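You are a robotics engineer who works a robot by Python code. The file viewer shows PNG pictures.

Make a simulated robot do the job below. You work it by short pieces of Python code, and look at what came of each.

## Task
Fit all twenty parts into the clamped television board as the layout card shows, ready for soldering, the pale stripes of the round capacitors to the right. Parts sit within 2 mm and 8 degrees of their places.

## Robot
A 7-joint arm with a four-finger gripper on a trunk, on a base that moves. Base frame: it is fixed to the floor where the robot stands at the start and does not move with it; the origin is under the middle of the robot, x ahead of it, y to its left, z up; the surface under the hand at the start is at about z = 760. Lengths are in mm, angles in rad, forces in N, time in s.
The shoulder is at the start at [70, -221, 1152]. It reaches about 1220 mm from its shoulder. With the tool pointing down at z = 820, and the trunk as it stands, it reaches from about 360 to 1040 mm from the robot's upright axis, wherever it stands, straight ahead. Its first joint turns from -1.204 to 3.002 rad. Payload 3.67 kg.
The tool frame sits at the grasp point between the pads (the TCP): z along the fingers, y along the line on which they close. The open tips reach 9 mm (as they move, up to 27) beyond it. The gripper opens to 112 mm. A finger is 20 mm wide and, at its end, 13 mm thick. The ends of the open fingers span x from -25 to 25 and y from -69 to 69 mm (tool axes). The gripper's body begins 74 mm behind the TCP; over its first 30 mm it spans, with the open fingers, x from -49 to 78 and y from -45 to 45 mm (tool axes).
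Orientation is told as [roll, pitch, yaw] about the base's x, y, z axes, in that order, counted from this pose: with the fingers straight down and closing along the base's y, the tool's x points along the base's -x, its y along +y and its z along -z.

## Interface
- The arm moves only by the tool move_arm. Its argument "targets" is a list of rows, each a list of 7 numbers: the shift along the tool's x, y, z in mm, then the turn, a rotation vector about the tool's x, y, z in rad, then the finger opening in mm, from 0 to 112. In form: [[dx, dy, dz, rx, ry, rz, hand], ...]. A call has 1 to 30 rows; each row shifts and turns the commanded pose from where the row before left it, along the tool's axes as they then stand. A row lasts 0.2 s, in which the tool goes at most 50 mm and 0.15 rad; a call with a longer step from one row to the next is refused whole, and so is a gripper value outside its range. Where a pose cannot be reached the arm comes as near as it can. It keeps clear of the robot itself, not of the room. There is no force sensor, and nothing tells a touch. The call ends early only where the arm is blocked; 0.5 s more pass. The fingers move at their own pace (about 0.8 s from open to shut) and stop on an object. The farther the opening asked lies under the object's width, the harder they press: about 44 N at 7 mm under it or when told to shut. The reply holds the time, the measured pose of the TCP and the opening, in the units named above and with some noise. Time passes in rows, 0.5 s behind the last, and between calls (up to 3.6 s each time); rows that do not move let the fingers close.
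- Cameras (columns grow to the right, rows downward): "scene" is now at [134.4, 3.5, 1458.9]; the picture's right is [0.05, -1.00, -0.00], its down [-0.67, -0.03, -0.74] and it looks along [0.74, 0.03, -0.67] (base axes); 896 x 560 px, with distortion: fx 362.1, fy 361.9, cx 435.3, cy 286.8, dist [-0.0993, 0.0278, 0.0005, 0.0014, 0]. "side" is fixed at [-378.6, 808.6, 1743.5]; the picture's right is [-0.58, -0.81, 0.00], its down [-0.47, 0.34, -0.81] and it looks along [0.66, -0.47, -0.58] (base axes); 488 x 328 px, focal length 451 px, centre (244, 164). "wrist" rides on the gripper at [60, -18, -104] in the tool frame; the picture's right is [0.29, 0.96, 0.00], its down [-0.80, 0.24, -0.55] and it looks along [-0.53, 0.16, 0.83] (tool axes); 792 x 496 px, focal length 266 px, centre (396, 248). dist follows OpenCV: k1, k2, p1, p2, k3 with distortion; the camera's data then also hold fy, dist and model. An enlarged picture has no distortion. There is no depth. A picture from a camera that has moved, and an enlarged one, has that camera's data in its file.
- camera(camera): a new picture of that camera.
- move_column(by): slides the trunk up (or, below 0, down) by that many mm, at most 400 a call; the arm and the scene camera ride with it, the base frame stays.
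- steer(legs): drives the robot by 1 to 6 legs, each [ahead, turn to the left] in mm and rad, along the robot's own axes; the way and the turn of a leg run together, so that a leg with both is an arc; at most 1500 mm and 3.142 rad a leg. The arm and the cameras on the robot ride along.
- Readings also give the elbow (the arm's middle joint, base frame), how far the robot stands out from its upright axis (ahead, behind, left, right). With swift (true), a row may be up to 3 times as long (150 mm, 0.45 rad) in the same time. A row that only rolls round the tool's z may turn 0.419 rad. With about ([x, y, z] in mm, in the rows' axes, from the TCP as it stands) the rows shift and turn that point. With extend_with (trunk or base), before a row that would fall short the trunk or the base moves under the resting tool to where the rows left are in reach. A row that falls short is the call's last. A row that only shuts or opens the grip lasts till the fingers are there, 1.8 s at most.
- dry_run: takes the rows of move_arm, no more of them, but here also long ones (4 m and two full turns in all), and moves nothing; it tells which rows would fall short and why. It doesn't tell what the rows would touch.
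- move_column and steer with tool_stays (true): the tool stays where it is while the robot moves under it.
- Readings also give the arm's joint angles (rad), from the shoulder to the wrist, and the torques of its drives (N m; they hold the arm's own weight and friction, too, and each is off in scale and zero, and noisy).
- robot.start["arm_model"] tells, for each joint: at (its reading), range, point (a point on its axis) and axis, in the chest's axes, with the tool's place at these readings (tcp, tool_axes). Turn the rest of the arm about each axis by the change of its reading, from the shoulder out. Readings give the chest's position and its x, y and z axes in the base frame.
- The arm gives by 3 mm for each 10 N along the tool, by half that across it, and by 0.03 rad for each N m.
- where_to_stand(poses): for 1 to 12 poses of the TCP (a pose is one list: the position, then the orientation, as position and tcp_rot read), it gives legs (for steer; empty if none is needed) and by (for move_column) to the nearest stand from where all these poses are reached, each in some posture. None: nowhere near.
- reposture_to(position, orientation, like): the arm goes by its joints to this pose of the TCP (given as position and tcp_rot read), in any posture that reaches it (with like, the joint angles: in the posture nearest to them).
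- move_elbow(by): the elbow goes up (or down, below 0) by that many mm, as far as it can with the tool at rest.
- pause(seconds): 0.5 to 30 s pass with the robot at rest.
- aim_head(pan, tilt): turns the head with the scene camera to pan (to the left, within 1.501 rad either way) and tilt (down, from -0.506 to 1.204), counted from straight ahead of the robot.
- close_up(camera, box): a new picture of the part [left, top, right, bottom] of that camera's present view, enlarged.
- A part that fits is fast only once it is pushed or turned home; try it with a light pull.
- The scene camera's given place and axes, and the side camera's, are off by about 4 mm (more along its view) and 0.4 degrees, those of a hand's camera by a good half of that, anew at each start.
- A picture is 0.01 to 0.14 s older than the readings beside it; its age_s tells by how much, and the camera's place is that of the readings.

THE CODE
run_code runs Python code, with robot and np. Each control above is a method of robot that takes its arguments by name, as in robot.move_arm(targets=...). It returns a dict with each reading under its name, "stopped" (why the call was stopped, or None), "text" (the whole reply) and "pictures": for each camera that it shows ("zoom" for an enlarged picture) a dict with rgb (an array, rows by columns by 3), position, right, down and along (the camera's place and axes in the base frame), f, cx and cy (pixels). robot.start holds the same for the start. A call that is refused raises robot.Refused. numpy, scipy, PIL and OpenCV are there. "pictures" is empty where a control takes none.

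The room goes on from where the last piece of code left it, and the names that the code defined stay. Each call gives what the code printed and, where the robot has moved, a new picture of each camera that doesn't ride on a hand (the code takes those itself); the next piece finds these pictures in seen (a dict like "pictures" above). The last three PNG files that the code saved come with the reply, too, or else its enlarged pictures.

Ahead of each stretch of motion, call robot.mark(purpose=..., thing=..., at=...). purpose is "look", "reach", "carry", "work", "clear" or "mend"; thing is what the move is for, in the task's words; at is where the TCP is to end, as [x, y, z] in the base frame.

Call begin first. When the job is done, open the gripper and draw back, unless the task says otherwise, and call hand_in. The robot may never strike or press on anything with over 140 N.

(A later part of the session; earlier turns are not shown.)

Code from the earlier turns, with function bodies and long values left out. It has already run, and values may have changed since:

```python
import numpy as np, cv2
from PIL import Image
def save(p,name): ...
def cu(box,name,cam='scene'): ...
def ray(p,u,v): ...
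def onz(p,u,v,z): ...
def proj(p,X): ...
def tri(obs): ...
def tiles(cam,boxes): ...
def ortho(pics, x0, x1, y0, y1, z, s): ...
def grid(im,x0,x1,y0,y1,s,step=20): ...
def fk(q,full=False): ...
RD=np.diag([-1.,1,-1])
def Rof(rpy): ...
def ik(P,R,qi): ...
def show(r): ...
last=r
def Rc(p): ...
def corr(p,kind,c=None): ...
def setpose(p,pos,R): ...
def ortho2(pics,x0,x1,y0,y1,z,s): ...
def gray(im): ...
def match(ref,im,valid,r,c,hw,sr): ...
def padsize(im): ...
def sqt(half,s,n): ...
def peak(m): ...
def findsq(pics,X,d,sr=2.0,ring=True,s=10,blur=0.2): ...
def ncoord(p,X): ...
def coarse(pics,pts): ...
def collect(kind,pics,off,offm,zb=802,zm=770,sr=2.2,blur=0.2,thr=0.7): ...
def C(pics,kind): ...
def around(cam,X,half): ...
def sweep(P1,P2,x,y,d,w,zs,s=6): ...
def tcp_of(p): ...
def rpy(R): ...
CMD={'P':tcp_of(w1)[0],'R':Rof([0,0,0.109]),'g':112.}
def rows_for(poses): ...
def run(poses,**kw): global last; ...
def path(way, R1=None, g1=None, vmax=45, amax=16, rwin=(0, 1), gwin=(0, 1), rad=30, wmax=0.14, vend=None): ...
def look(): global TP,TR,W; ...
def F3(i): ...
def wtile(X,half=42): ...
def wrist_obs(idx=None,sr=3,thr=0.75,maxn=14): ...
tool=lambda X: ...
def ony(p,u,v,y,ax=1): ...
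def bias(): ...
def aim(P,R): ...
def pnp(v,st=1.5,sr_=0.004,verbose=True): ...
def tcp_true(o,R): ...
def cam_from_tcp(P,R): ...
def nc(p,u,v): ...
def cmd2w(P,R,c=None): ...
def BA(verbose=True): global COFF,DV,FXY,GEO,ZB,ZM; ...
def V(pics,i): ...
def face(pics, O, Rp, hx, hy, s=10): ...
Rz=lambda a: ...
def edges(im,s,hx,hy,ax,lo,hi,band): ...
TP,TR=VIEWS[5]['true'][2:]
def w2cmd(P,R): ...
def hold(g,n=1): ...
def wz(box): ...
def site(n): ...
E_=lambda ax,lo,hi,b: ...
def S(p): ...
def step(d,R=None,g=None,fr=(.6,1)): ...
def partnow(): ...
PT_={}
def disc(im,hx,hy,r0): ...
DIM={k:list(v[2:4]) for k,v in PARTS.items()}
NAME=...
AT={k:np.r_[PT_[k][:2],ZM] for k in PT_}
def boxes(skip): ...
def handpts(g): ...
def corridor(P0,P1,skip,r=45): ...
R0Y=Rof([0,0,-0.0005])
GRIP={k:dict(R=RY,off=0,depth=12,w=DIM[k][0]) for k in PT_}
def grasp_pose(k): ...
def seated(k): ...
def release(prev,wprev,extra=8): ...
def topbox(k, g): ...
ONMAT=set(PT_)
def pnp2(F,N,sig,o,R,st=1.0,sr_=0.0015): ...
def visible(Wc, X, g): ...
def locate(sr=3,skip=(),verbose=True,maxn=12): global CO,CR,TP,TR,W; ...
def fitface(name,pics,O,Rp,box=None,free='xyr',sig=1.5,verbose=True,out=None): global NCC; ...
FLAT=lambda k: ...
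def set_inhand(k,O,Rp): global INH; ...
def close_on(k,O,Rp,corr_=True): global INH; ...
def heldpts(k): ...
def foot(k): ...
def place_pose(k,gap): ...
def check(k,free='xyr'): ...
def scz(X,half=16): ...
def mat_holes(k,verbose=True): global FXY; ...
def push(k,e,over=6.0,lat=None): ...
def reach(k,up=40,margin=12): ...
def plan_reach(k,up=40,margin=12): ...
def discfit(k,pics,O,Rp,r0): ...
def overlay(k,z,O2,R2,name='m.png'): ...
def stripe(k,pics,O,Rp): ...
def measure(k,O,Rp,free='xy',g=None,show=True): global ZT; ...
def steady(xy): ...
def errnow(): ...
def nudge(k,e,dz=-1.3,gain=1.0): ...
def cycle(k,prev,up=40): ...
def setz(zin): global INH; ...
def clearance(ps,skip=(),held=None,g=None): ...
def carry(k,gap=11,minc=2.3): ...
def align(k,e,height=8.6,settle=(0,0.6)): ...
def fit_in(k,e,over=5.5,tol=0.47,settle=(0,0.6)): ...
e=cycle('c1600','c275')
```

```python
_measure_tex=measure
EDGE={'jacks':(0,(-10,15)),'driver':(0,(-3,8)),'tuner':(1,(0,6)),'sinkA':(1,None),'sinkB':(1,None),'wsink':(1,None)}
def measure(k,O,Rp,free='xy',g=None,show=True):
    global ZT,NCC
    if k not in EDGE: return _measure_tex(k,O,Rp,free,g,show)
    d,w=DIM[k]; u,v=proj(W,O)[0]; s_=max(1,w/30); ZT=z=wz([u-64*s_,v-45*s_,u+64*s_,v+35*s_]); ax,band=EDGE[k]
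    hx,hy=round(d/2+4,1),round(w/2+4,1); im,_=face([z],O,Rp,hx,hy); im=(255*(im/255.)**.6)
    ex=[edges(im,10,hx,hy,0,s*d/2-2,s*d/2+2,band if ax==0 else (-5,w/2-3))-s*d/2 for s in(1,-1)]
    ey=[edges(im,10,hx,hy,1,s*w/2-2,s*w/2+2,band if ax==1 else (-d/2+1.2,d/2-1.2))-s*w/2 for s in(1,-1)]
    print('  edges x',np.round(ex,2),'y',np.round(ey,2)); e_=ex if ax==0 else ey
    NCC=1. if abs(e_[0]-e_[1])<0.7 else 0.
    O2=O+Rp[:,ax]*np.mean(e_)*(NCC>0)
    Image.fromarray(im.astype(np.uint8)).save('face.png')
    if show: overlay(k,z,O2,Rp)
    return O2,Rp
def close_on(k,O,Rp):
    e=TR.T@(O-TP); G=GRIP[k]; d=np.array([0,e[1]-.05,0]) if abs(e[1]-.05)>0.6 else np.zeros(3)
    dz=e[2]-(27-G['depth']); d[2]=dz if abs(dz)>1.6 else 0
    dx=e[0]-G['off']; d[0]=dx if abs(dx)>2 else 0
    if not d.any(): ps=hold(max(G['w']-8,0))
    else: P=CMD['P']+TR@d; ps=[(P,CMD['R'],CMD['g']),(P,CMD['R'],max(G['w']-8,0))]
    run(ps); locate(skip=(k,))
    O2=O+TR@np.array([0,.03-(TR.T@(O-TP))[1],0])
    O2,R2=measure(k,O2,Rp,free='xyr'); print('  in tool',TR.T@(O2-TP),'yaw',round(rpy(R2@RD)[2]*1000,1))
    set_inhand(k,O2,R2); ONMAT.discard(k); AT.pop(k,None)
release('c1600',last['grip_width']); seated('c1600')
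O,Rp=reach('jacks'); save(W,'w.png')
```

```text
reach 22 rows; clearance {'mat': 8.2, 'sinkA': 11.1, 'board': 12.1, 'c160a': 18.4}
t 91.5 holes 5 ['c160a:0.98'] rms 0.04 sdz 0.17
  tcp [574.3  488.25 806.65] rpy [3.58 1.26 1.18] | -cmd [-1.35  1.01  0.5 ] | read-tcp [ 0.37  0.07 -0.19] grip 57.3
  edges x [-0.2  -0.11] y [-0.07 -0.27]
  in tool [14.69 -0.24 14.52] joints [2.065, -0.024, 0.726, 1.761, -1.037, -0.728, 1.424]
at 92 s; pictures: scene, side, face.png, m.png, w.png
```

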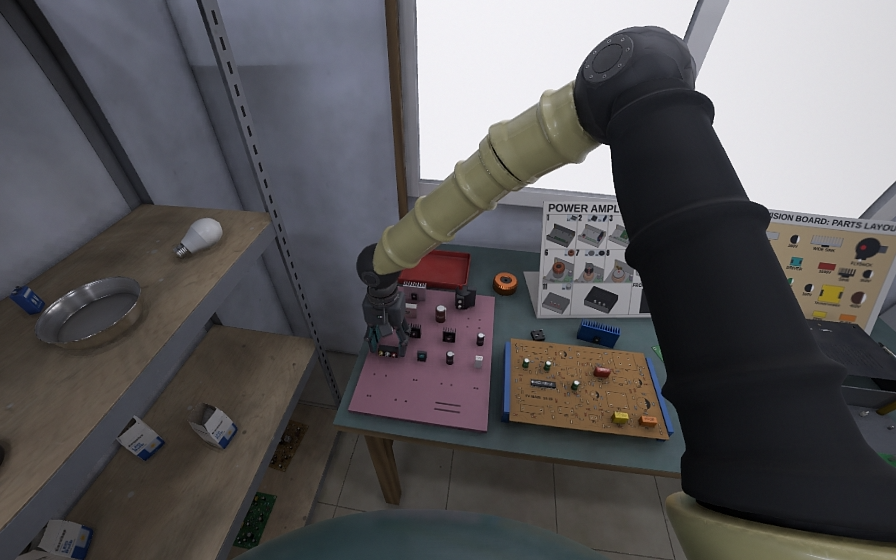

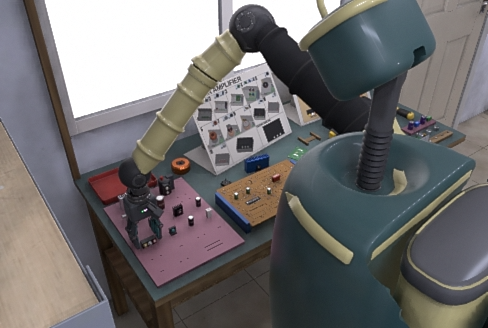

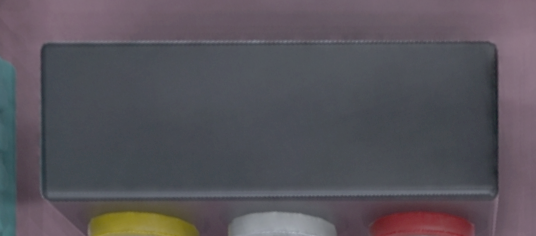

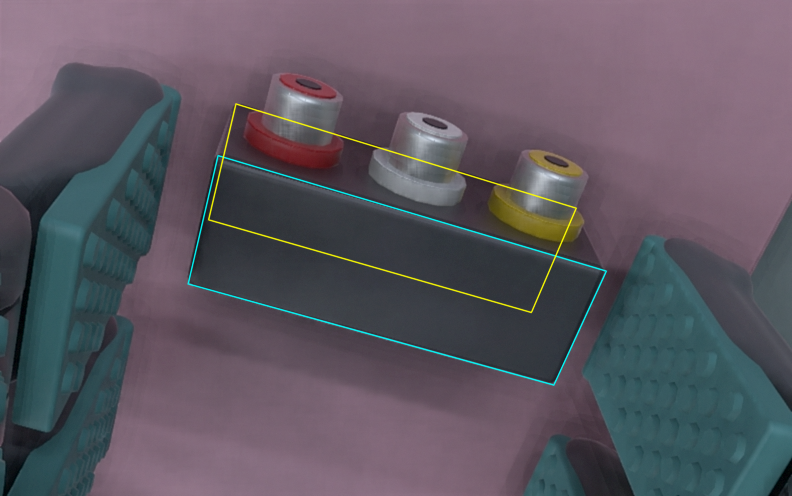

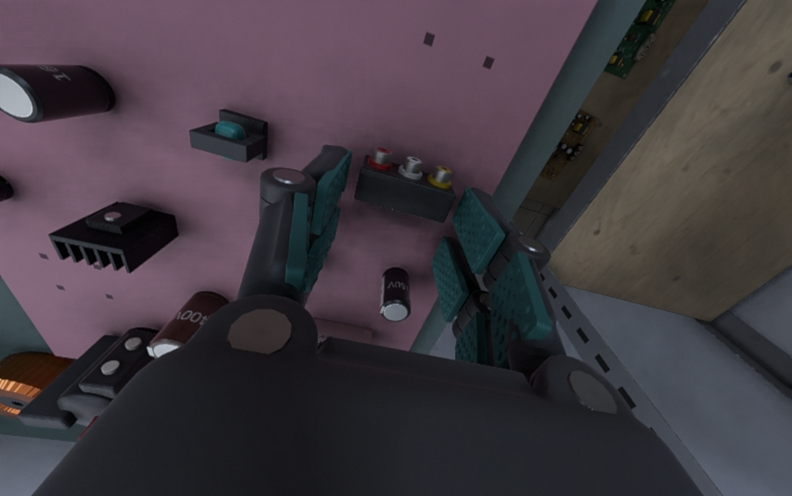

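```python
close_on('jacks',O,Rp); assert abs(last['grip_width']-45.5)<2.5 and NCC>0
carry('jacks'); e=check('jacks'); mat_holes('jacks'); print(last['joint angles'],last['elbow']); save(scz(foot('jacks')+[0,0,8],20),'f2.png')
```

```text
t 92.1 holes 5 ['c160a:0.98'] rms 0.04 sdz 0.17
  tcp [574.8  488.1  806.63] rpy [3.8  1.3  0.91] | -cmd [-0.85  0.86  0.48] | read-tcp [ 0.25  0.03 -0.17] grip 46.1
  edges x [0.05 0.13] y [-0.04 -0.09]
  in tool [15.09  0.03 14.5 ] yaw 0.0
carry 14 rows; clearance {'mat': 10.4, 'sinkA': 11.1, 'clampL': 15.5, 'c160a': 16.3}
t 95.2 holes 19 [] rms 0.03 sdz 0.05
  tcp [465.03 163.13 844.05] rpy [3.73 1.88 0.23] | -cmd [-1.13  0.36 -0.87] | read-tcp [-0.27 -0.13  0.76] grip 46.1
  edges x [-0.01  0.07] y [-0.08 -0.05]
  in tool [15.07  0.03 14.5 ] | pins off [-0.63  0.19] foot height 9.64 part rpy [3.73 0.57 0.72]
  mat holes vs assumed [[-0.06, -0.23], [-0.06, -0.25]] scene shift [-0.45  0.26]
[2.381, 0.401, 0.337, 2.358, -1.415, -0.52, 1.482] [407.3, -79.1, 1478.3]
at 95 s; pictures: scene, side, face.png, m.png, f2.png
```

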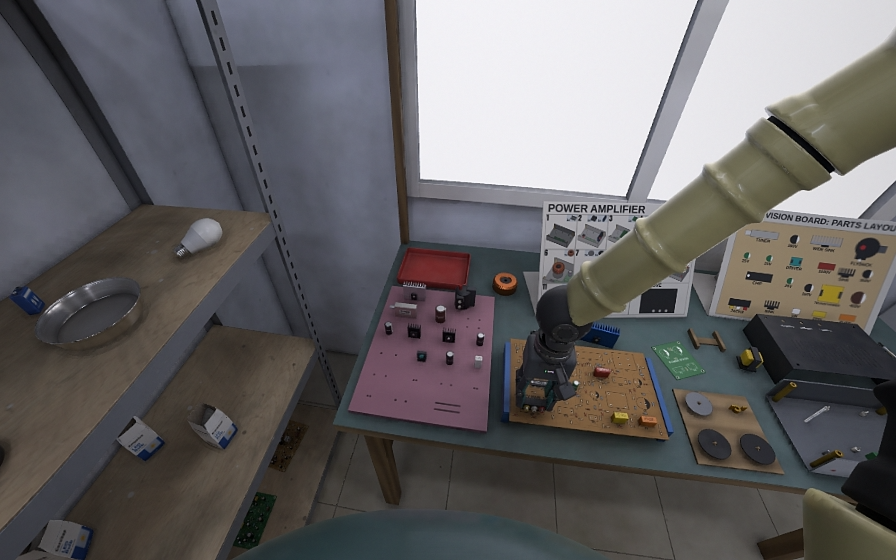

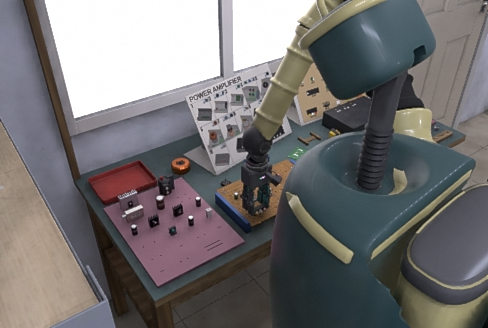

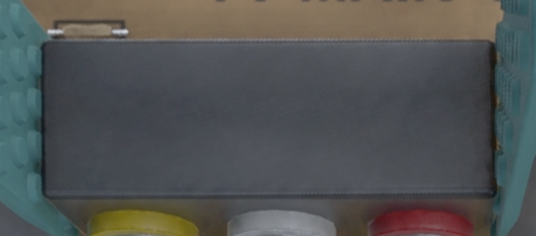

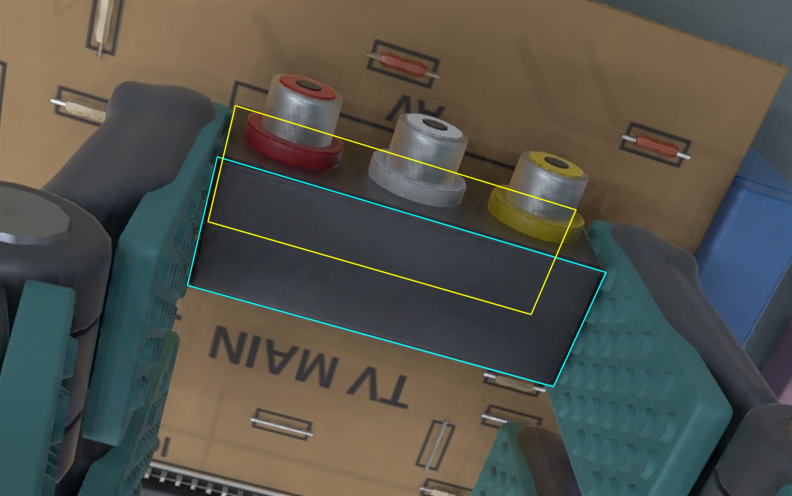

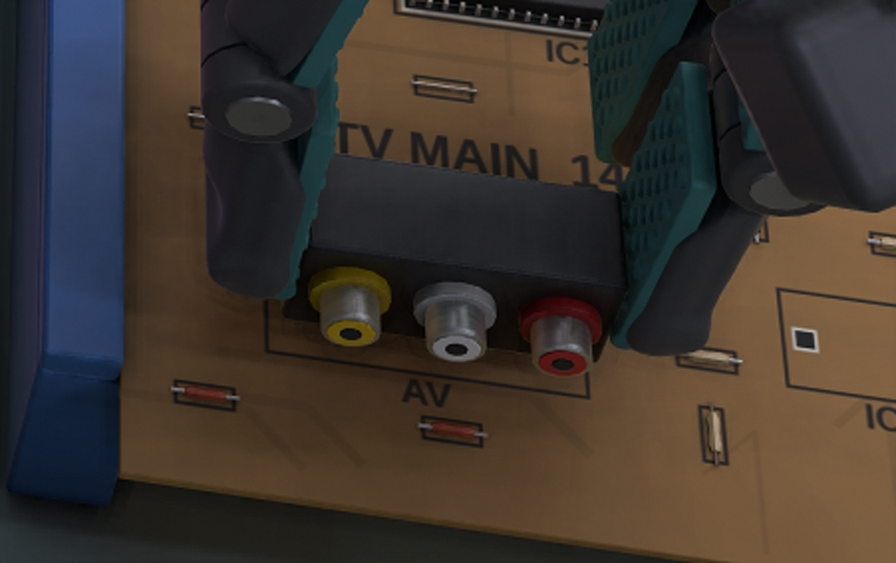

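```python
e=fit_in('jacks',e,settle=(0.25,0.4)); save(scz(foot('jacks')+[0,0,8],20),'f2.png')
```

```text
t 95.8 holes 20 [] rms 0.03 sdz 0.05
  tcp [466.25 163.27 842.96] rpy [4.62 2.25 0.28] | -cmd [-0.29  1.09 -0.16] | read-tcp [ 0.12 -0.74  0.07] grip 46.1
  edges x [-0.03  0.07] y [-0.08 -0.03]
  in tool [15.05  0.03 14.5 ] | pins off [0.59 0.36] foot height 8.56 part rpy [4.62 0.95 0.77]
t 96.2 holes 20 [] rms 0.03 sdz 0.05
  tcp [465.67 162.77 841.77] rpy [ 4.65  1.05 -0.03] | -cmd [-0.28  0.96 -0.04] | read-tcp [-0.04  0.16  0.17] grip 46.1
  edges x [-0.03  0.05] y [-0.08 -0.03]
  in tool [15.03  0.03 14.5 ] | pins off [ 0.07 -0.13] foot height 7.35 part rpy [ 4.65 -0.26  0.47]
t 97.2 holes 19 [] rms 0.03 sdz 0.05
  tcp [465.74 162.8  834.57] rpy [3.76 3.   0.37] | -cmd [-0.17  0.93  5.61] | read-tcp [ 0.39 -0.13  0.64] grip 46.1
  edges x [0.08 0.05] y [-0.08 -0.05]
  in tool [14.97  0.03 14.5 ] | pins off [ 0.14 -0.14] foot height 0.18 part rpy [3.77 1.7  0.87]
  torques [25.63, -5.26, 5.31, -3.16, 0.21, 0.1, -0.22]
at 97 s; pictures: scene, side, face.png, m.png, f2.png
```

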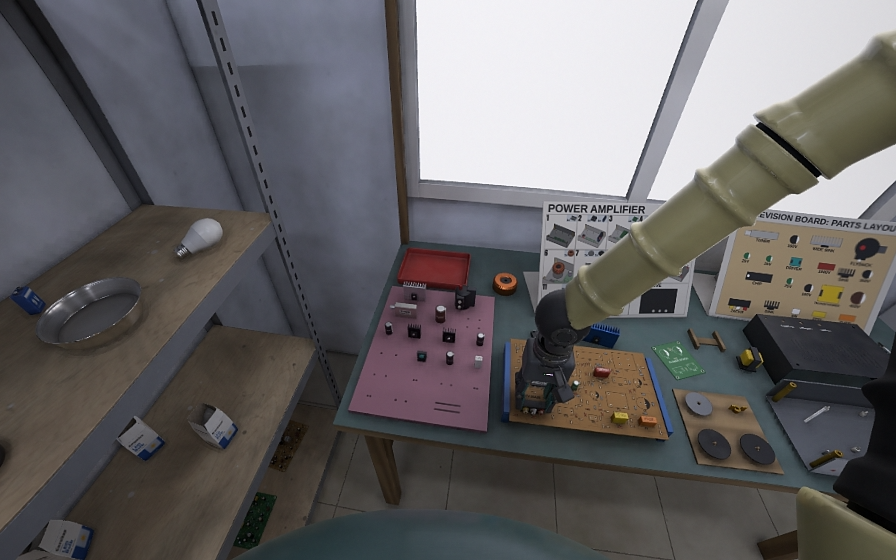

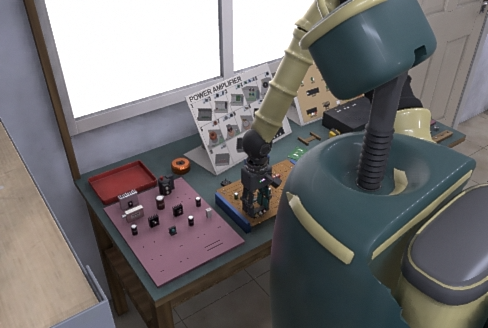

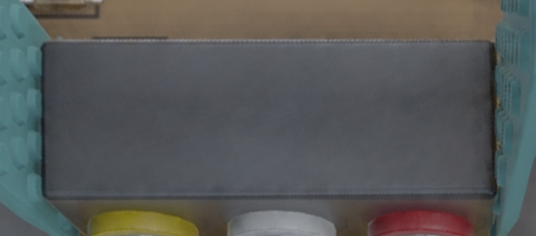

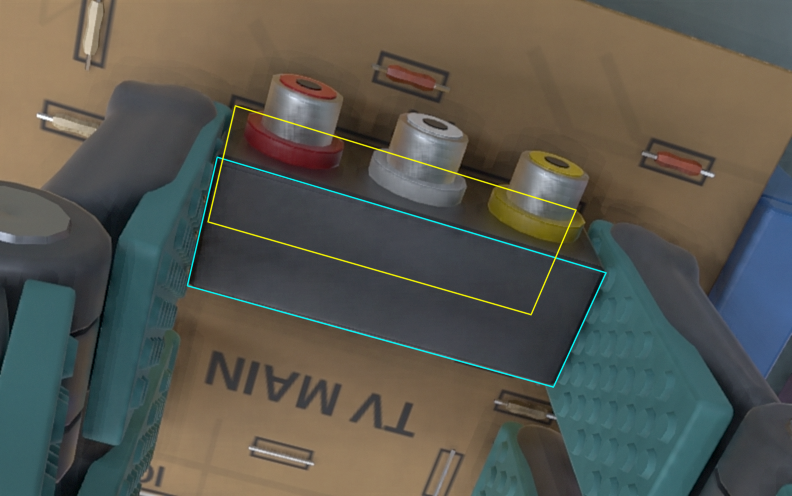

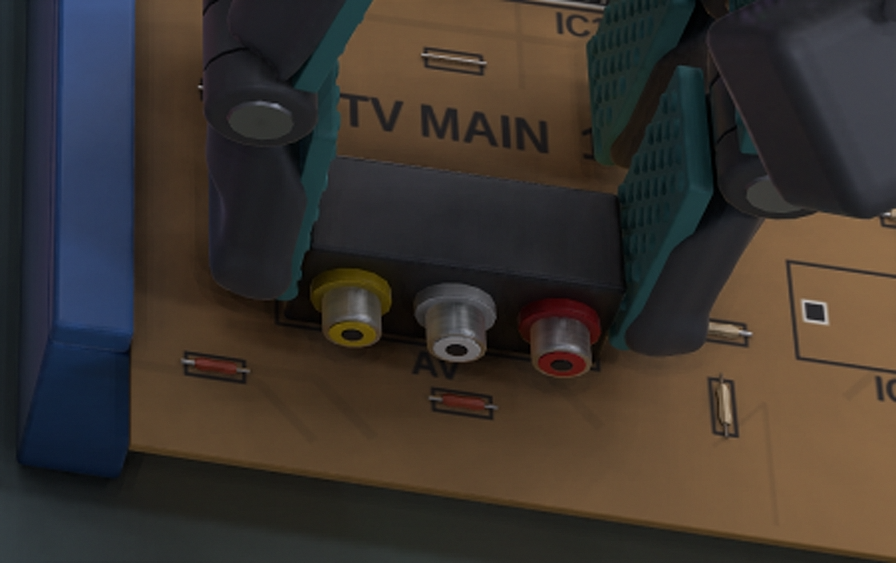

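```python
release('jacks',last['grip_width']); seated('jacks')
O,Rp=reach('driver',up=44); Image.open('m.png').save('m0.png')
assert NCC>0 and np.linalg.norm(O-PT_['driver'])<1.2
close_on('driver',O,Rp)
```

```text
reach 12 rows; clearance {'clampL': 7.2, 'board': 11.0, 'sinkA': 11.1, 'mat': 11.4}
t 100.9 holes 9 ['r5w:0.99', 'c160b:0.99', 'c160c:0.98'] rms 0.13 sdz 0.08
  tcp [574.71 407.88 810.47] rpy [ 5.05 -1.31  1.06] | -cmd [-0.94  0.65  1.12] | read-tcp [-0.15 -0.23  0.27] grip 34.4
  edges x [-0.19  0.17] y [-0.33 -0.23]
  in tool [14.99  0.1  15.1 ] joints [2.119, 0.079, 0.651, 1.885, -1.086, -0.667, 1.403]
t 102.1 holes 9 ['r5w:0.99', 'c160b:0.99', 'c160c:0.98'] rms 0.13 sdz 0.08
  tcp [574.82 408.44 810.43] rpy [ 5.44 -0.25  1.09] | -cmd [-0.83  1.21  1.08] | read-tcp [-0.6   0.23 -0.65] grip 21.9
  edges x [-0.23  0.19] y [-0.23  1.42]
  in tool [15.11  0.03 15.08] yaw 0.0
at 102 s; pictures: scene, side, m0.png, face.png, m.png
```

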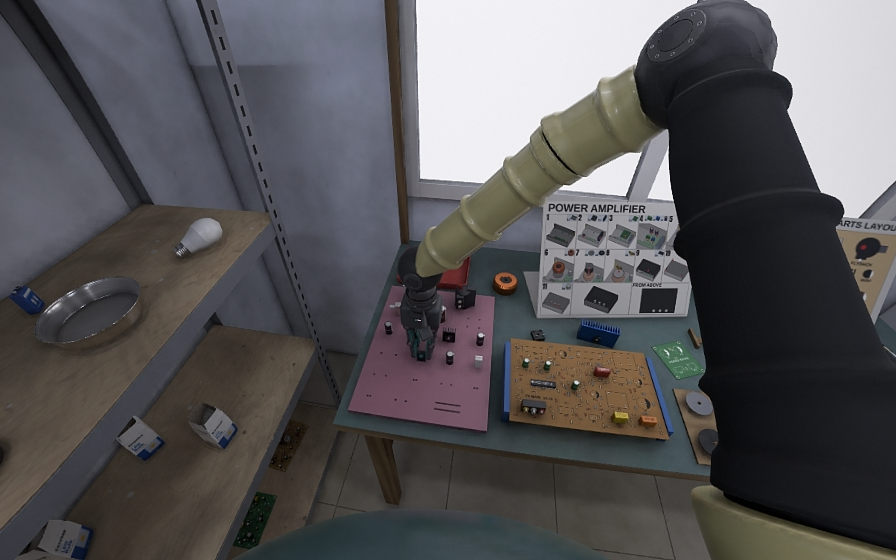

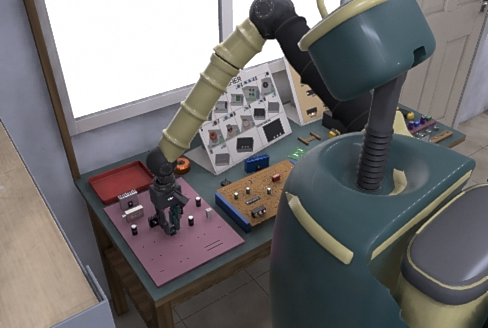

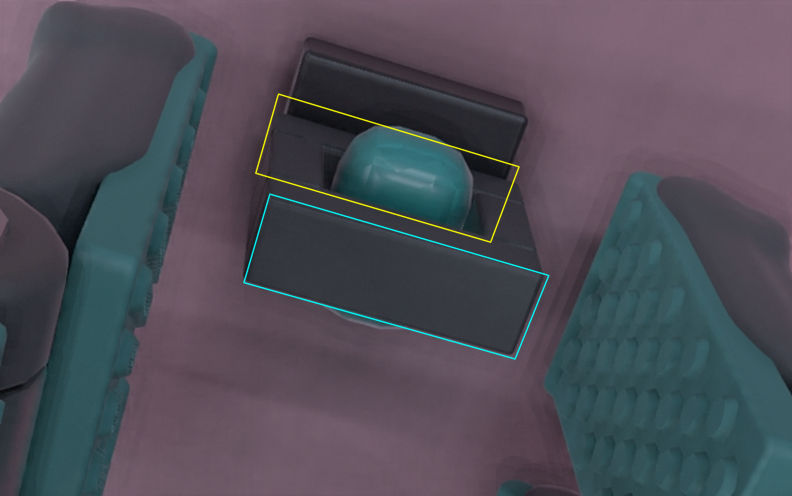

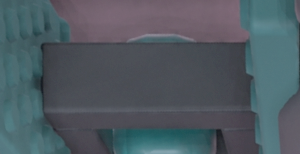

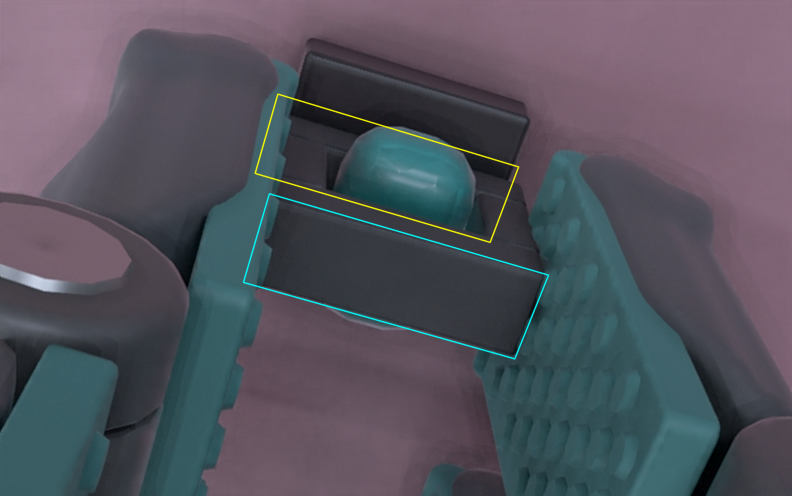

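```python
DIM['driver'][0]=6.9
carry('driver'); e=check('driver'); mat_holes('driver'); assert NCC>0
e=fit_in('driver',e,settle=(0.1,0.5)); save(scz(foot('driver')+[0,0,8],20),'f2.png'); print(last['joint angles'])
```

```text
carry 14 rows; clearance {'sinkA': 11.1, 'mat': 13.6, 'c25a': 14.6, 'c25c': 14.7}
t 105.4 holes 16 [] rms 0.03 sdz 0.05
  tcp [569.06  72.98 848.71] rpy [5.17 0.33 0.02] | -cmd [-1.11  0.26 -0.01] | read-tcp [ 0.02 -0.47 -0.12] grip 21.9
  edges x [0.02 0.02] y [-0.22  0.88]
  in tool [15.09  0.03 15.08] | pins off [-0.61  0.17] foot height 10.5 part rpy [5.17 0.58 0.53]
  mat holes vs assumed [[-0.08, -0.21], [-0.08, -0.15], [-0.13, -0.22], [-0.13, -0.16]] scene shift [-0.74  0.55]
t 106.1 holes 16 [] rms 0.03 sdz 0.05
  tcp [569.86  72.22 846.86] rpy [5.75 0.6  0.57] | -cmd [-0.82  0.17  0.04] | read-tcp [ 0.55 -0.58  0.54] grip 21.9
  edges x [0.01 0.01] y [-0.21  0.88]
  in tool [15.08  0.03 15.08] | pins off [ 0.19 -0.58] foot height 8.66 part rpy [5.75 0.85 1.07]
t 106.5 holes 16 [] rms 0.03 sdz 0.05
  tcp [569.82  72.98 845.63] rpy [6.18 1.34 0.26] | -cmd [-0.67  0.36  0.11] | read-tcp [-0.08 -0.09 -0.25] grip 21.9
  edges x [0. 0.] y [-0.22  0.87]
  in tool [15.07  0.03 15.08] | pins off [0.12 0.21] foot height 7.44 part rpy [6.18 1.58 0.77]
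t 107.5 holes 16 [] rms 0.03 sdz 0.05
  tcp [569.82  73.09 838.39] rpy [4.52 2.18 1.11] | -cmd [-0.62  0.57  5.81] | read-tcp [-0.03 -0.42 -0.02] grip 21.9
  edges x [-0.01 -0.  ] y [-0.21  0.87]
  in tool [15.08  0.03 15.08] | pins off [0.08 0.23] foot height 0.21 part rpy [4.52 2.43 1.61]
  torques [25.1, -9.7, 6.83, -5.07, 0.04, 0.31, -0.08]
[2.335, 0.635, 0.316, 2.135, -1.29, -0.691, 1.075]
at 108 s; pictures: scene, side, face.png, m.png, f2.png
```

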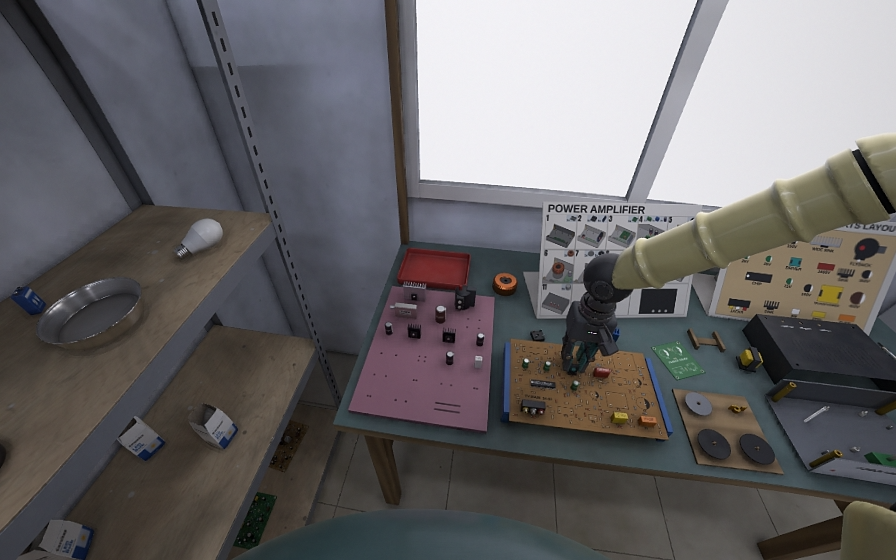

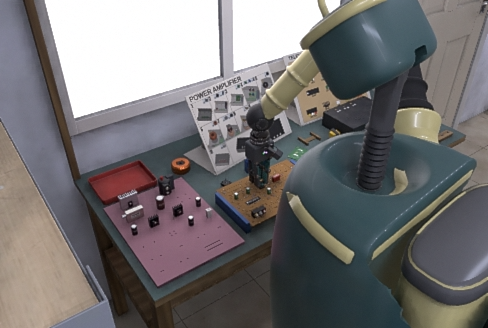

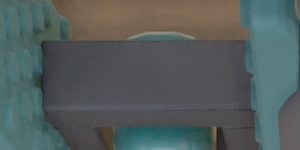

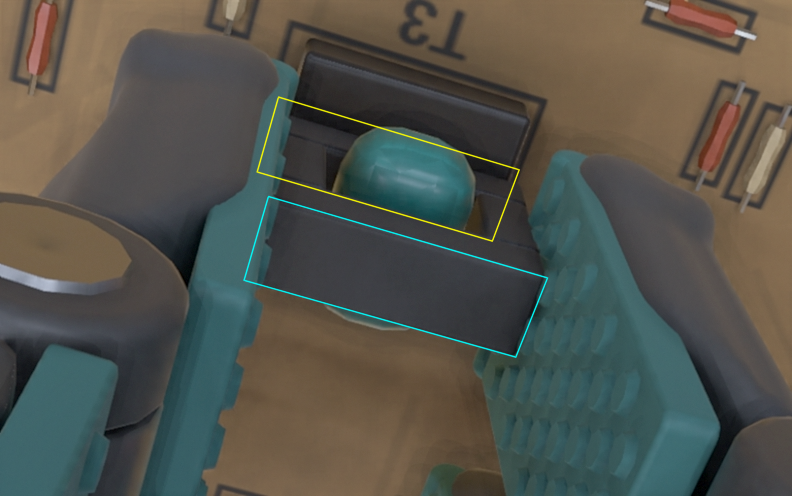

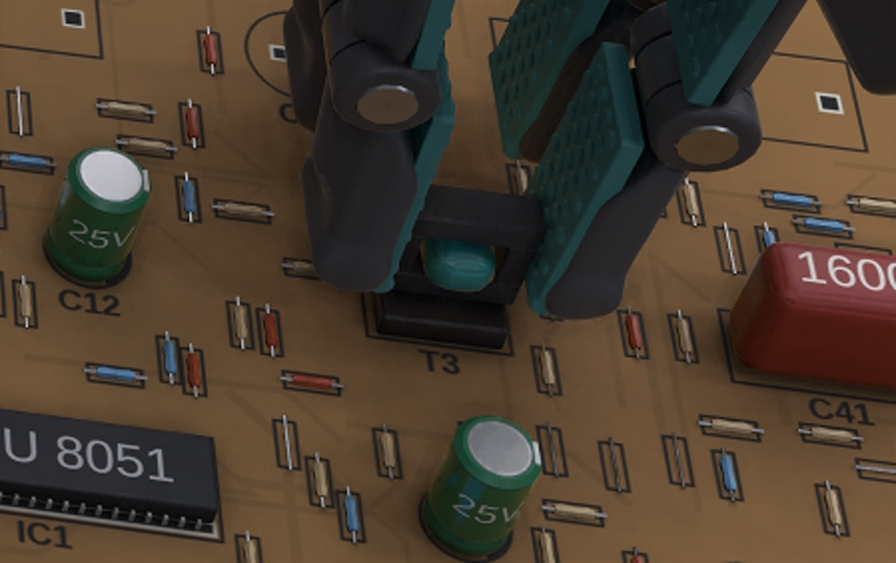

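```python
GRIP['r5w'].update(R=R0Y,w=15.8)
def cycle(k,prev,up=44,settle=(0,0.5),over=5.5):
    if prev: release(prev,last['grip_width']); seated(prev)
    O,Rp=reach(k,up); Image.open('m.png').save('m0.png')
    assert NCC>0.6 and np.linalg.norm(O-PT_[k])<1.5,'part not where expected'
    close_on(k,O,Rp); assert abs(last['grip_width']-GRIP[k]['w'])<2.5,'grip'
    assert NCC>0.55,'part not seen in the grip'
    carry(k); e=check(k); mat_holes(k); assert NCC>0.55
    e=fit_in(k,e,settle=settle,over=over); save(scz(foot(k)+[0,0,10],22),'f2.png'); print(last['joint angles'],last['elbow']); return e
BIAS=np.array([-0.7,0.3,0.2]); BIASM=np.array([-0.7,0.8,0.9])
e=cycle('r5w','driver',settle=(0.4,0.4))
```

```text
reach 11 rows; clearance {'mat': 14.2, 'board': 14.7, 'c1600': 17.9, 'c160b': 18.3}
t 110.7 holes 17 ['c160b:0.99', 'c160c:0.91'] rms 0.13 sdz 0.05
  tcp [575.33 278.9  813.63] rpy [ 5.8  -1.87  0.84] | -cmd [-0.62  1.66  1.53] | read-tcp [0.02 0.34 0.18] grip 27.5
fit r5w {'x': -0.08, 'y': -0.02, 'r': -0.01} ncc 0.985
  in tool [15.68 -0.94 12.6 ] joints [2.182, 0.269, 0.529, 2.026, -1.19, -0.621, 1.34]
t 111.4 holes 17 ['c160b:0.95', 'c160c:0.91'] rms 0.12 sdz 0.05
  tcp [574.4  277.55 813.22] rpy [ 6.78 -2.24  0.59] | -cmd [-1.55  1.3   1.12] | read-tcp [0.34 0.06 0.07] grip 16.2
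fit r5w {'x': 0.05, 'y': -0.12, 'r': 0.04} ncc 0.975
  in tool [14.7  -0.09 12.19] yaw 1.0
carry 12 rows; clearance {'c275': 14.8, 'c160b': 15.7, 'mat': 16.5, 'c25b': 20.2}
t 114.3 holes 13 [] rms 0.01 sdz 0.07
  tcp [463.34  40.51 851.32] rpy [ 0.89  2.05 -0.12] | -cmd [-0.54 -0.37 -0.49] | read-tcp [-0.17 -0.05  0.9 ] grip 16.2
fit r5w {'x': 0.01, 'y': -0.0, 'r': 0.02} ncc 0.976
  in tool [14.69 -0.09 12.19] | pins off [-0.03 -0.64] foot height 10.37 part rpy [0.89 4.29 0.38]
  mat holes vs assumed [[-0.16, -0.21], [-0.15, -0.14]] scene shift [0.07 0.67]
t 115.0 holes 13 [] rms 0.02 sdz 0.07
  tcp [462.52  41.22 849.3 ] rpy [0.69 1.31 1.01] | -cmd [-1.    0.1  -0.71] | read-tcp [-0.16  0.2   0.51] grip 16.2
fit r5w {'x': -0.0, 'y': -0.0, 'r': -0.02} ncc 0.976
  in tool [14.69 -0.09 12.19] | pins off [-0.82  0.04] foot height 8.34 part rpy [0.69 3.55 1.51]
t 115.6 holes 13 [] rms 0.01 sdz 0.07
  tcp [463.62  41.81 848.78] rpy [0.73 1.4  0.64] | -cmd [-0.72  0.73  0.07] | read-tcp [-0.22 -0.66  0.06] grip 16.2
fit r5w {'x': -0.01, 'y': 0.0, 'r': -0.12} ncc 0.978
  in tool [14.7  -0.09 12.19] | pins off [0.26 0.63] foot height 7.83 part rpy [0.73 3.64 1.14]
Traceback (most recent call last):
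  File "code71", line 12, in <module>
    e=cycle('r5w','driver',settle=(0.4,0.4))
  File "code71", line 10, in cycle
    e=fit_in(k,e,settle=settle,over=over); save(scz(foot(k)+[0,0,10],22),'f2.png'); print(last['joint angles'],last['elbow']); return e
  File "code65", line 11, in fit_in
    assert np.abs(e[:2]).max()<tol+.13,'not aligned'
           ^^^^^^^^^^^^^^^^^^^^^^^^^^^
AssertionError: not aligned
at 116 s; pictures: scene, side, m0.png, m.png
```

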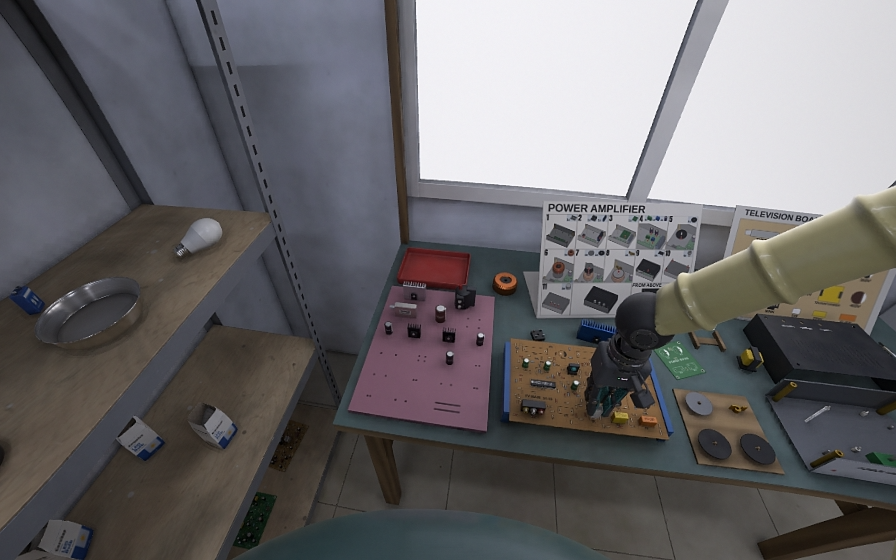

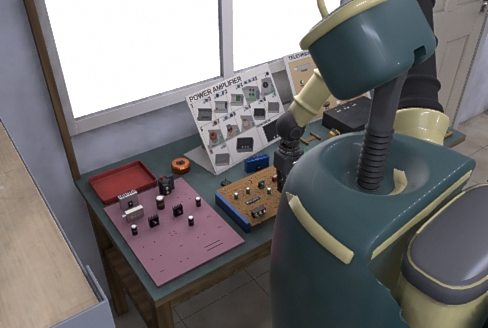

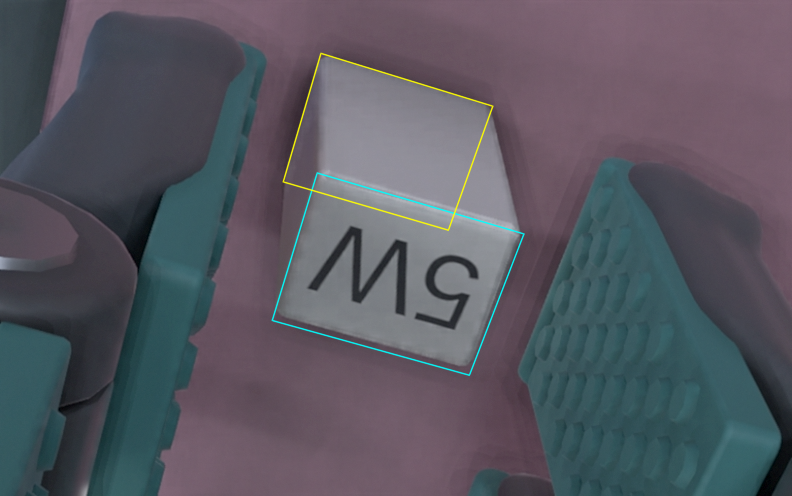

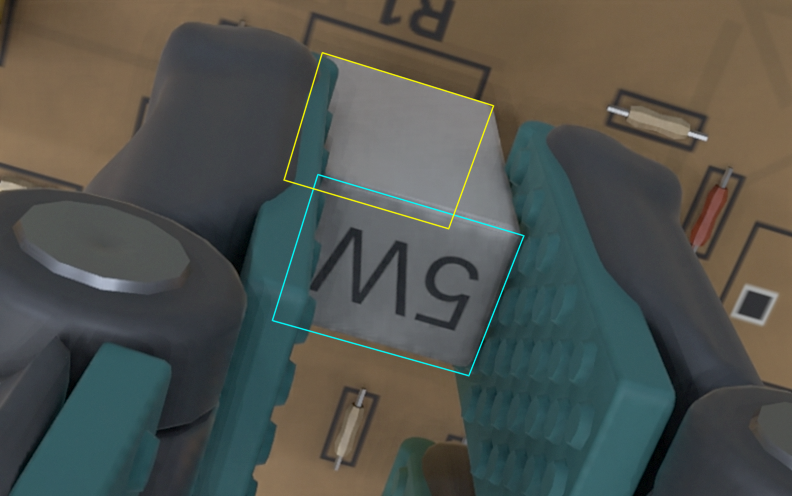

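```python
def push(k,e,over=6.0,lat=None):
    lat=-e[:2]*.7 if lat is None else np.array(lat)
    robot.mark(purpose='work',thing=NAME[k]+' (push home)',at=(TP-[0,0,e[2]+4]).tolist())
    P=CMD['P'].copy(); D=e[2]+4+over; z1=float(np.clip(e[2]+4-6.8,0.7,2))
    run([(P+np.r_[lat,-z],CMD['R'],CMD['g']) for z in(z1,z1+(D-z1)*.3,z1+(D-z1)*.72,D)]); locate(); e=check(k); print('  torques',last['joint torques']); return e
e=push('r5w',e,over=5.5,lat=(-.15,-.55)); save(scz(foot('r5w')+[0,0,10],22),'f2.png'); print(last['joint angles'],last['elbow'])
```

```text
t 116.7 holes 10 [] rms 0.02 sdz 0.09
  tcp [463.58  40.86 843.82] rpy [1.48 2.7  0.31] | -cmd [-0.61  0.33  0.82] | read-tcp [-0.1  -0.36 -0.2 ] grip 16.2
fit r5w {'x': 0.01, 'y': 0.0, 'r': -0.06} ncc 0.979
  in tool [14.7  -0.09 12.19] | pins off [ 0.17 -0.28] foot height 2.88 part rpy [1.48 4.93 0.82]
  torques [26.69, -12.59, 8.66, -6.71, 0.05, -0.18, -0.3]
[2.489, 0.667, 0.141, 2.375, -1.48, -0.613, 1.246] [343.8, -211.3, 1458.0]
at 117 s; pictures: scene, side, m.png, f2.png
```

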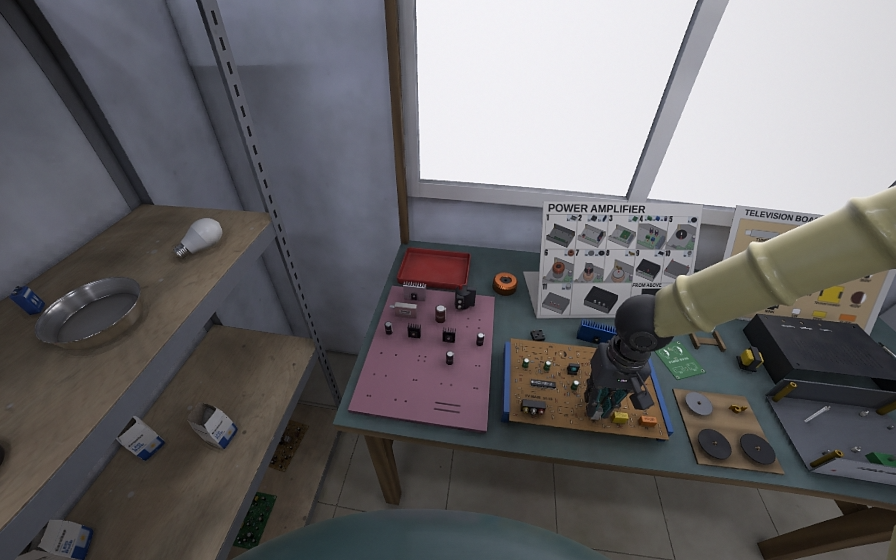

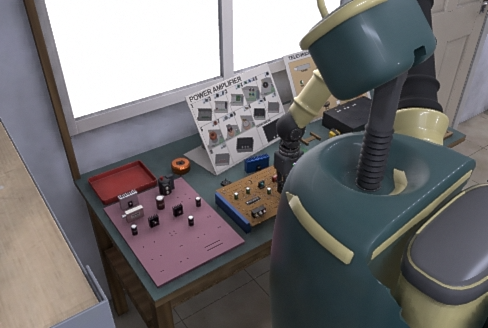

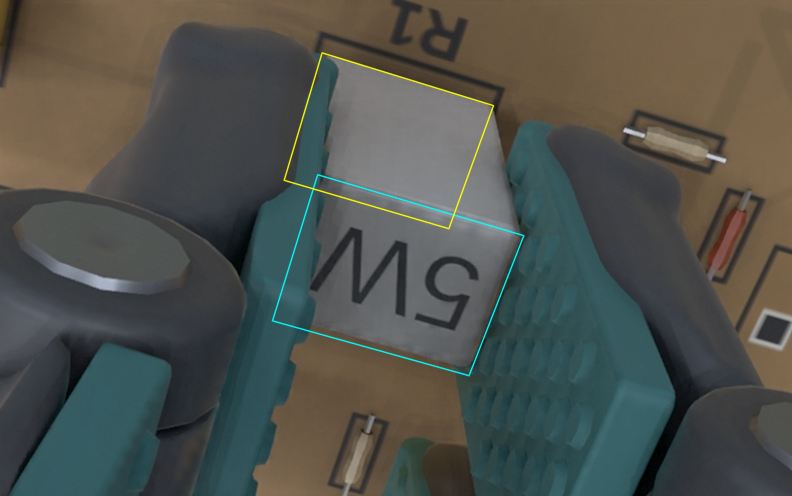

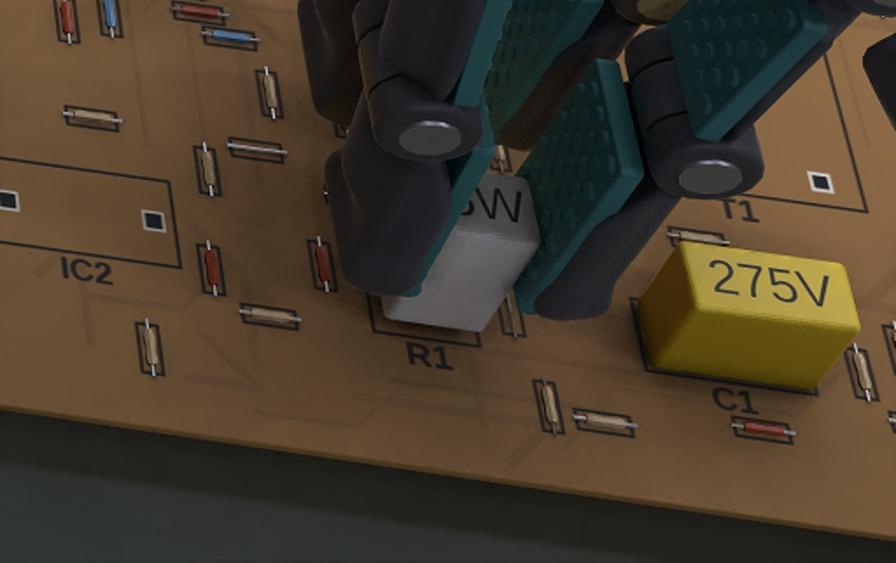

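```python
run(step([0,0,-(e[2]+4+4.8)],fr=(.5,1))); locate(); e=check('r5w'); save(scz(foot('r5w')+[0,0,10],22),'f2.png')
```

```text
t 117.4 holes 10 [] rms 0.02 sdz 0.09
  tcp [463.66  41.01 840.79] rpy [-1.8   4.89  1.43] | -cmd [-0.53  0.49  5.47] | read-tcp [-0.29  0.    0.7 ] grip 16.2
fit r5w {'x': 0.01, 'y': 0.0, 'r': -0.02} ncc 0.979
  in tool [14.69 -0.09 12.19] | pins off [ 0.16 -0.29] foot height -0.11 part rpy [-1.8   7.13  1.93]
at 117 s; pictures: scene, side, m.png, f2.png
```

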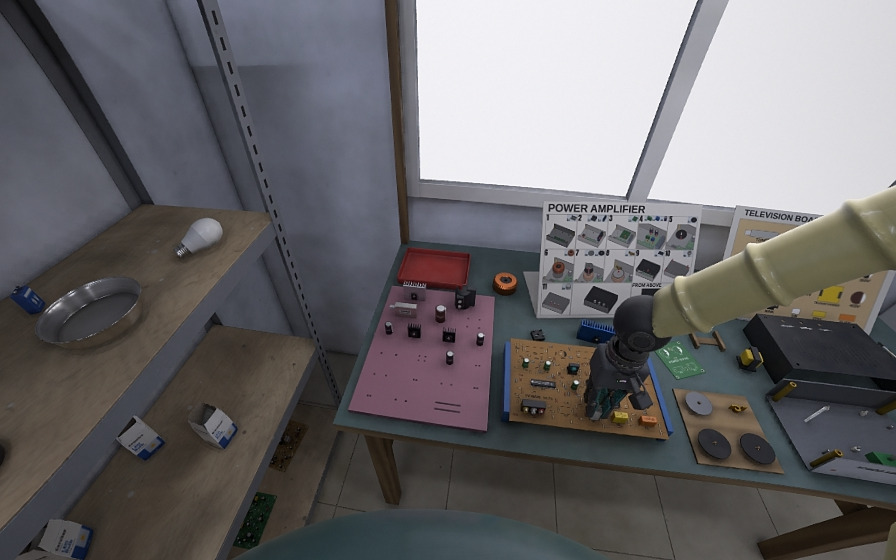

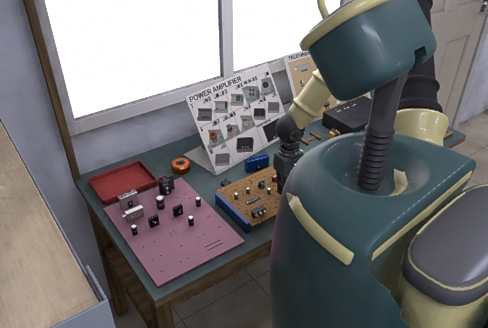

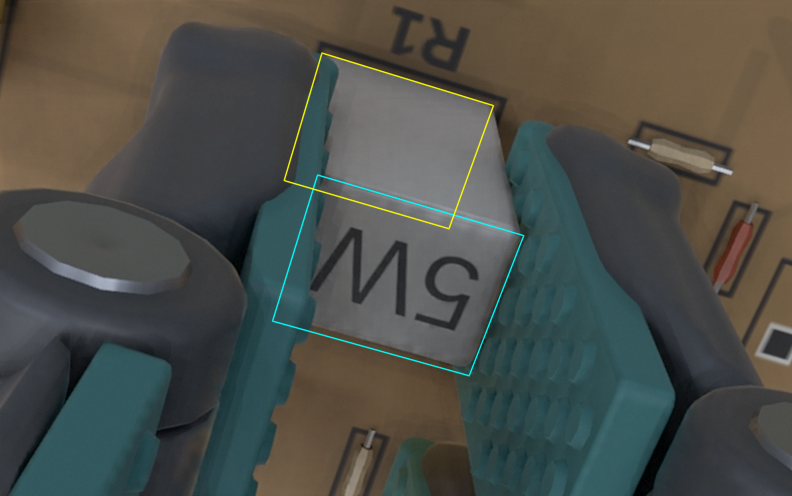

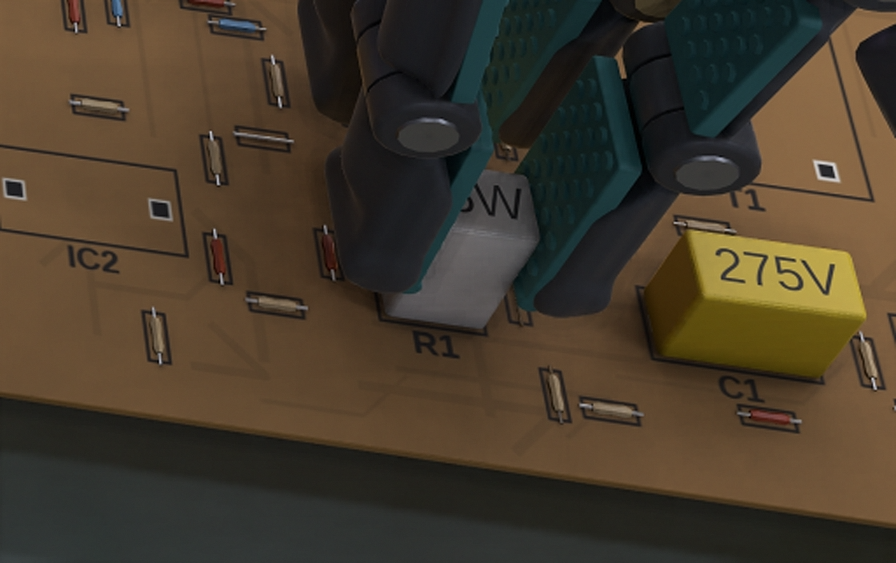

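```python
def fit_in(k,e_,over=5.5,tol=0.5,settle=(0,0.6)):
    global e
    e=align(k,e_,settle=settle)
    if np.abs(e[:2]).max()>tol: e=nudge(k,e,gain=.85)
    assert np.abs(e[:2]).max()<0.7,'not aligned'
    e=push(k,e,over=over); return e
e=cycle('c160c','r5w',up=48,settle=(0,0.5))
```

```text
reach 22 rows; clearance {'c275': 9.5, 'mat': 15.7, 'board': 16.0, 'c25b': 17.8}
t 122.8 holes 10 ['c400:0.98'] rms 0.09 sdz 0.11
  tcp [559.61 327.36 813.32] rpy [   -2.27     1.38 -1570.66] | -cmd [-0.83  0.62 -0.33] | read-tcp [-0.55  0.12  0.19] grip 28.7
  disc moved [-0.06 -0.29] r 6.74 res 0.026 ncc 0.94 stripe -0.005 halfwidth 0.35
  in tool [15.38  0.1  10.79] joints [2.288, -0.045, 0.379, 2.012, -0.709, -0.394, 2.637]
t 123.8 holes 12 ['c400:0.98'] rms 0.08 sdz 0.11
  tcp [559.66 327.68 813.89] rpy [   -1.51     1.55 -1570.68] | -cmd [-0.78  0.94  0.24] | read-tcp [ 0.02  0.77 -0.44] grip 17.7
  disc moved [-0.01 -0.06] r 6.8 res 0.019 ncc 0.92 stripe 0.0 halfwidth 0.34
  in tool [15.    0.02 11.37] yaw 0.0
carry 14 rows; clearance {'c25b': 17.7, 'mat': 17.9, 'c25c': 20.5, 'c1600': 22.1}
t 127.5 holes 8 [] rms 0.01 sdz 0.09
  tcp [503.11  17.36 851.6 ] rpy [   -0.88     0.76 -1570.98] | -cmd [-0.07  1.53 -0.88] | read-tcp [-0.5  -0.63  0.31] grip 17.7
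  disc moved [ 0.03 -0.03] r 6.74 res 0.02 ncc 0.9 stripe 0.0 halfwidth 0.35
  in tool [14.97  0.05 11.37] | pins off [0.62 1.16] foot height 9.91 part rpy [-0.79  0.88 -0.3 ]
  mat holes vs assumed [[-0.19, 0.0], [-0.18, 0.05]] scene shift [0.2 0.1]
t 128.6 holes 8 [] rms 0.01 sdz 0.09
  tcp [502.74  14.39 849.72] rpy [   -1.13     1.46 -1571.16] | -cmd [ 0.19  0.22 -0.96] | read-tcp [ 0.69 -0.07  0.33] grip 17.7
  disc moved [ 0. -0.] r 6.74 res 0.017 ncc 0.9 stripe 0.0 halfwidth 0.35
  in tool [14.97  0.05 11.37] | pins off [ 0.24 -1.78] foot height 8.04 part rpy [-0.09  1.13 -0.48]
t 129.1 holes 8 [] rms 0.01 sdz 0.09
  tcp [502.35  15.96 848.52] rpy [    0.08     1.02 -1571.67] | -cmd [-0.    0.29 -0.86] | read-tcp [ 0.21  0.8  -0.06] grip 17.7
  disc moved [-0.02  0.01] r 6.74 res 0.018 ncc 0.9 stripe 0.0 halfwidth 0.35
  in tool [14.97  0.03 11.37] | pins off [-0.11 -0.22] foot height 6.83 part rpy [-0.53 -0.08 -0.99]
t 130.3 holes 9 [] rms 0.02 sdz 0.08
  tcp [502.42  16.02 841.33] rpy [    0.28     6.1  -1571.61] | -cmd [-0.01  0.2   4.27] | read-tcp [ 0.21 -0.29 -0.33] grip 17.7
  disc moved [0.04 0.01] r 6.74 res 0.025 ncc 0.9 stripe 0.0 halfwidth 0.34
  in tool [14.98  0.07 11.37] | pins off [0.01 0.09] foot height -0.29 part rpy [ 4.55 -0.28 -0.94]
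  torques [25.72, -8.44, 2.66, -3.78, 0.15, -0.42, 0.07]
[2.496, 0.368, -0.065, 2.285, -0.99, -0.293, 2.368] [372.3, -79.7, 1516.3]
at 130 s; pictures: scene, side, m0.png, m.png, f2.png
```

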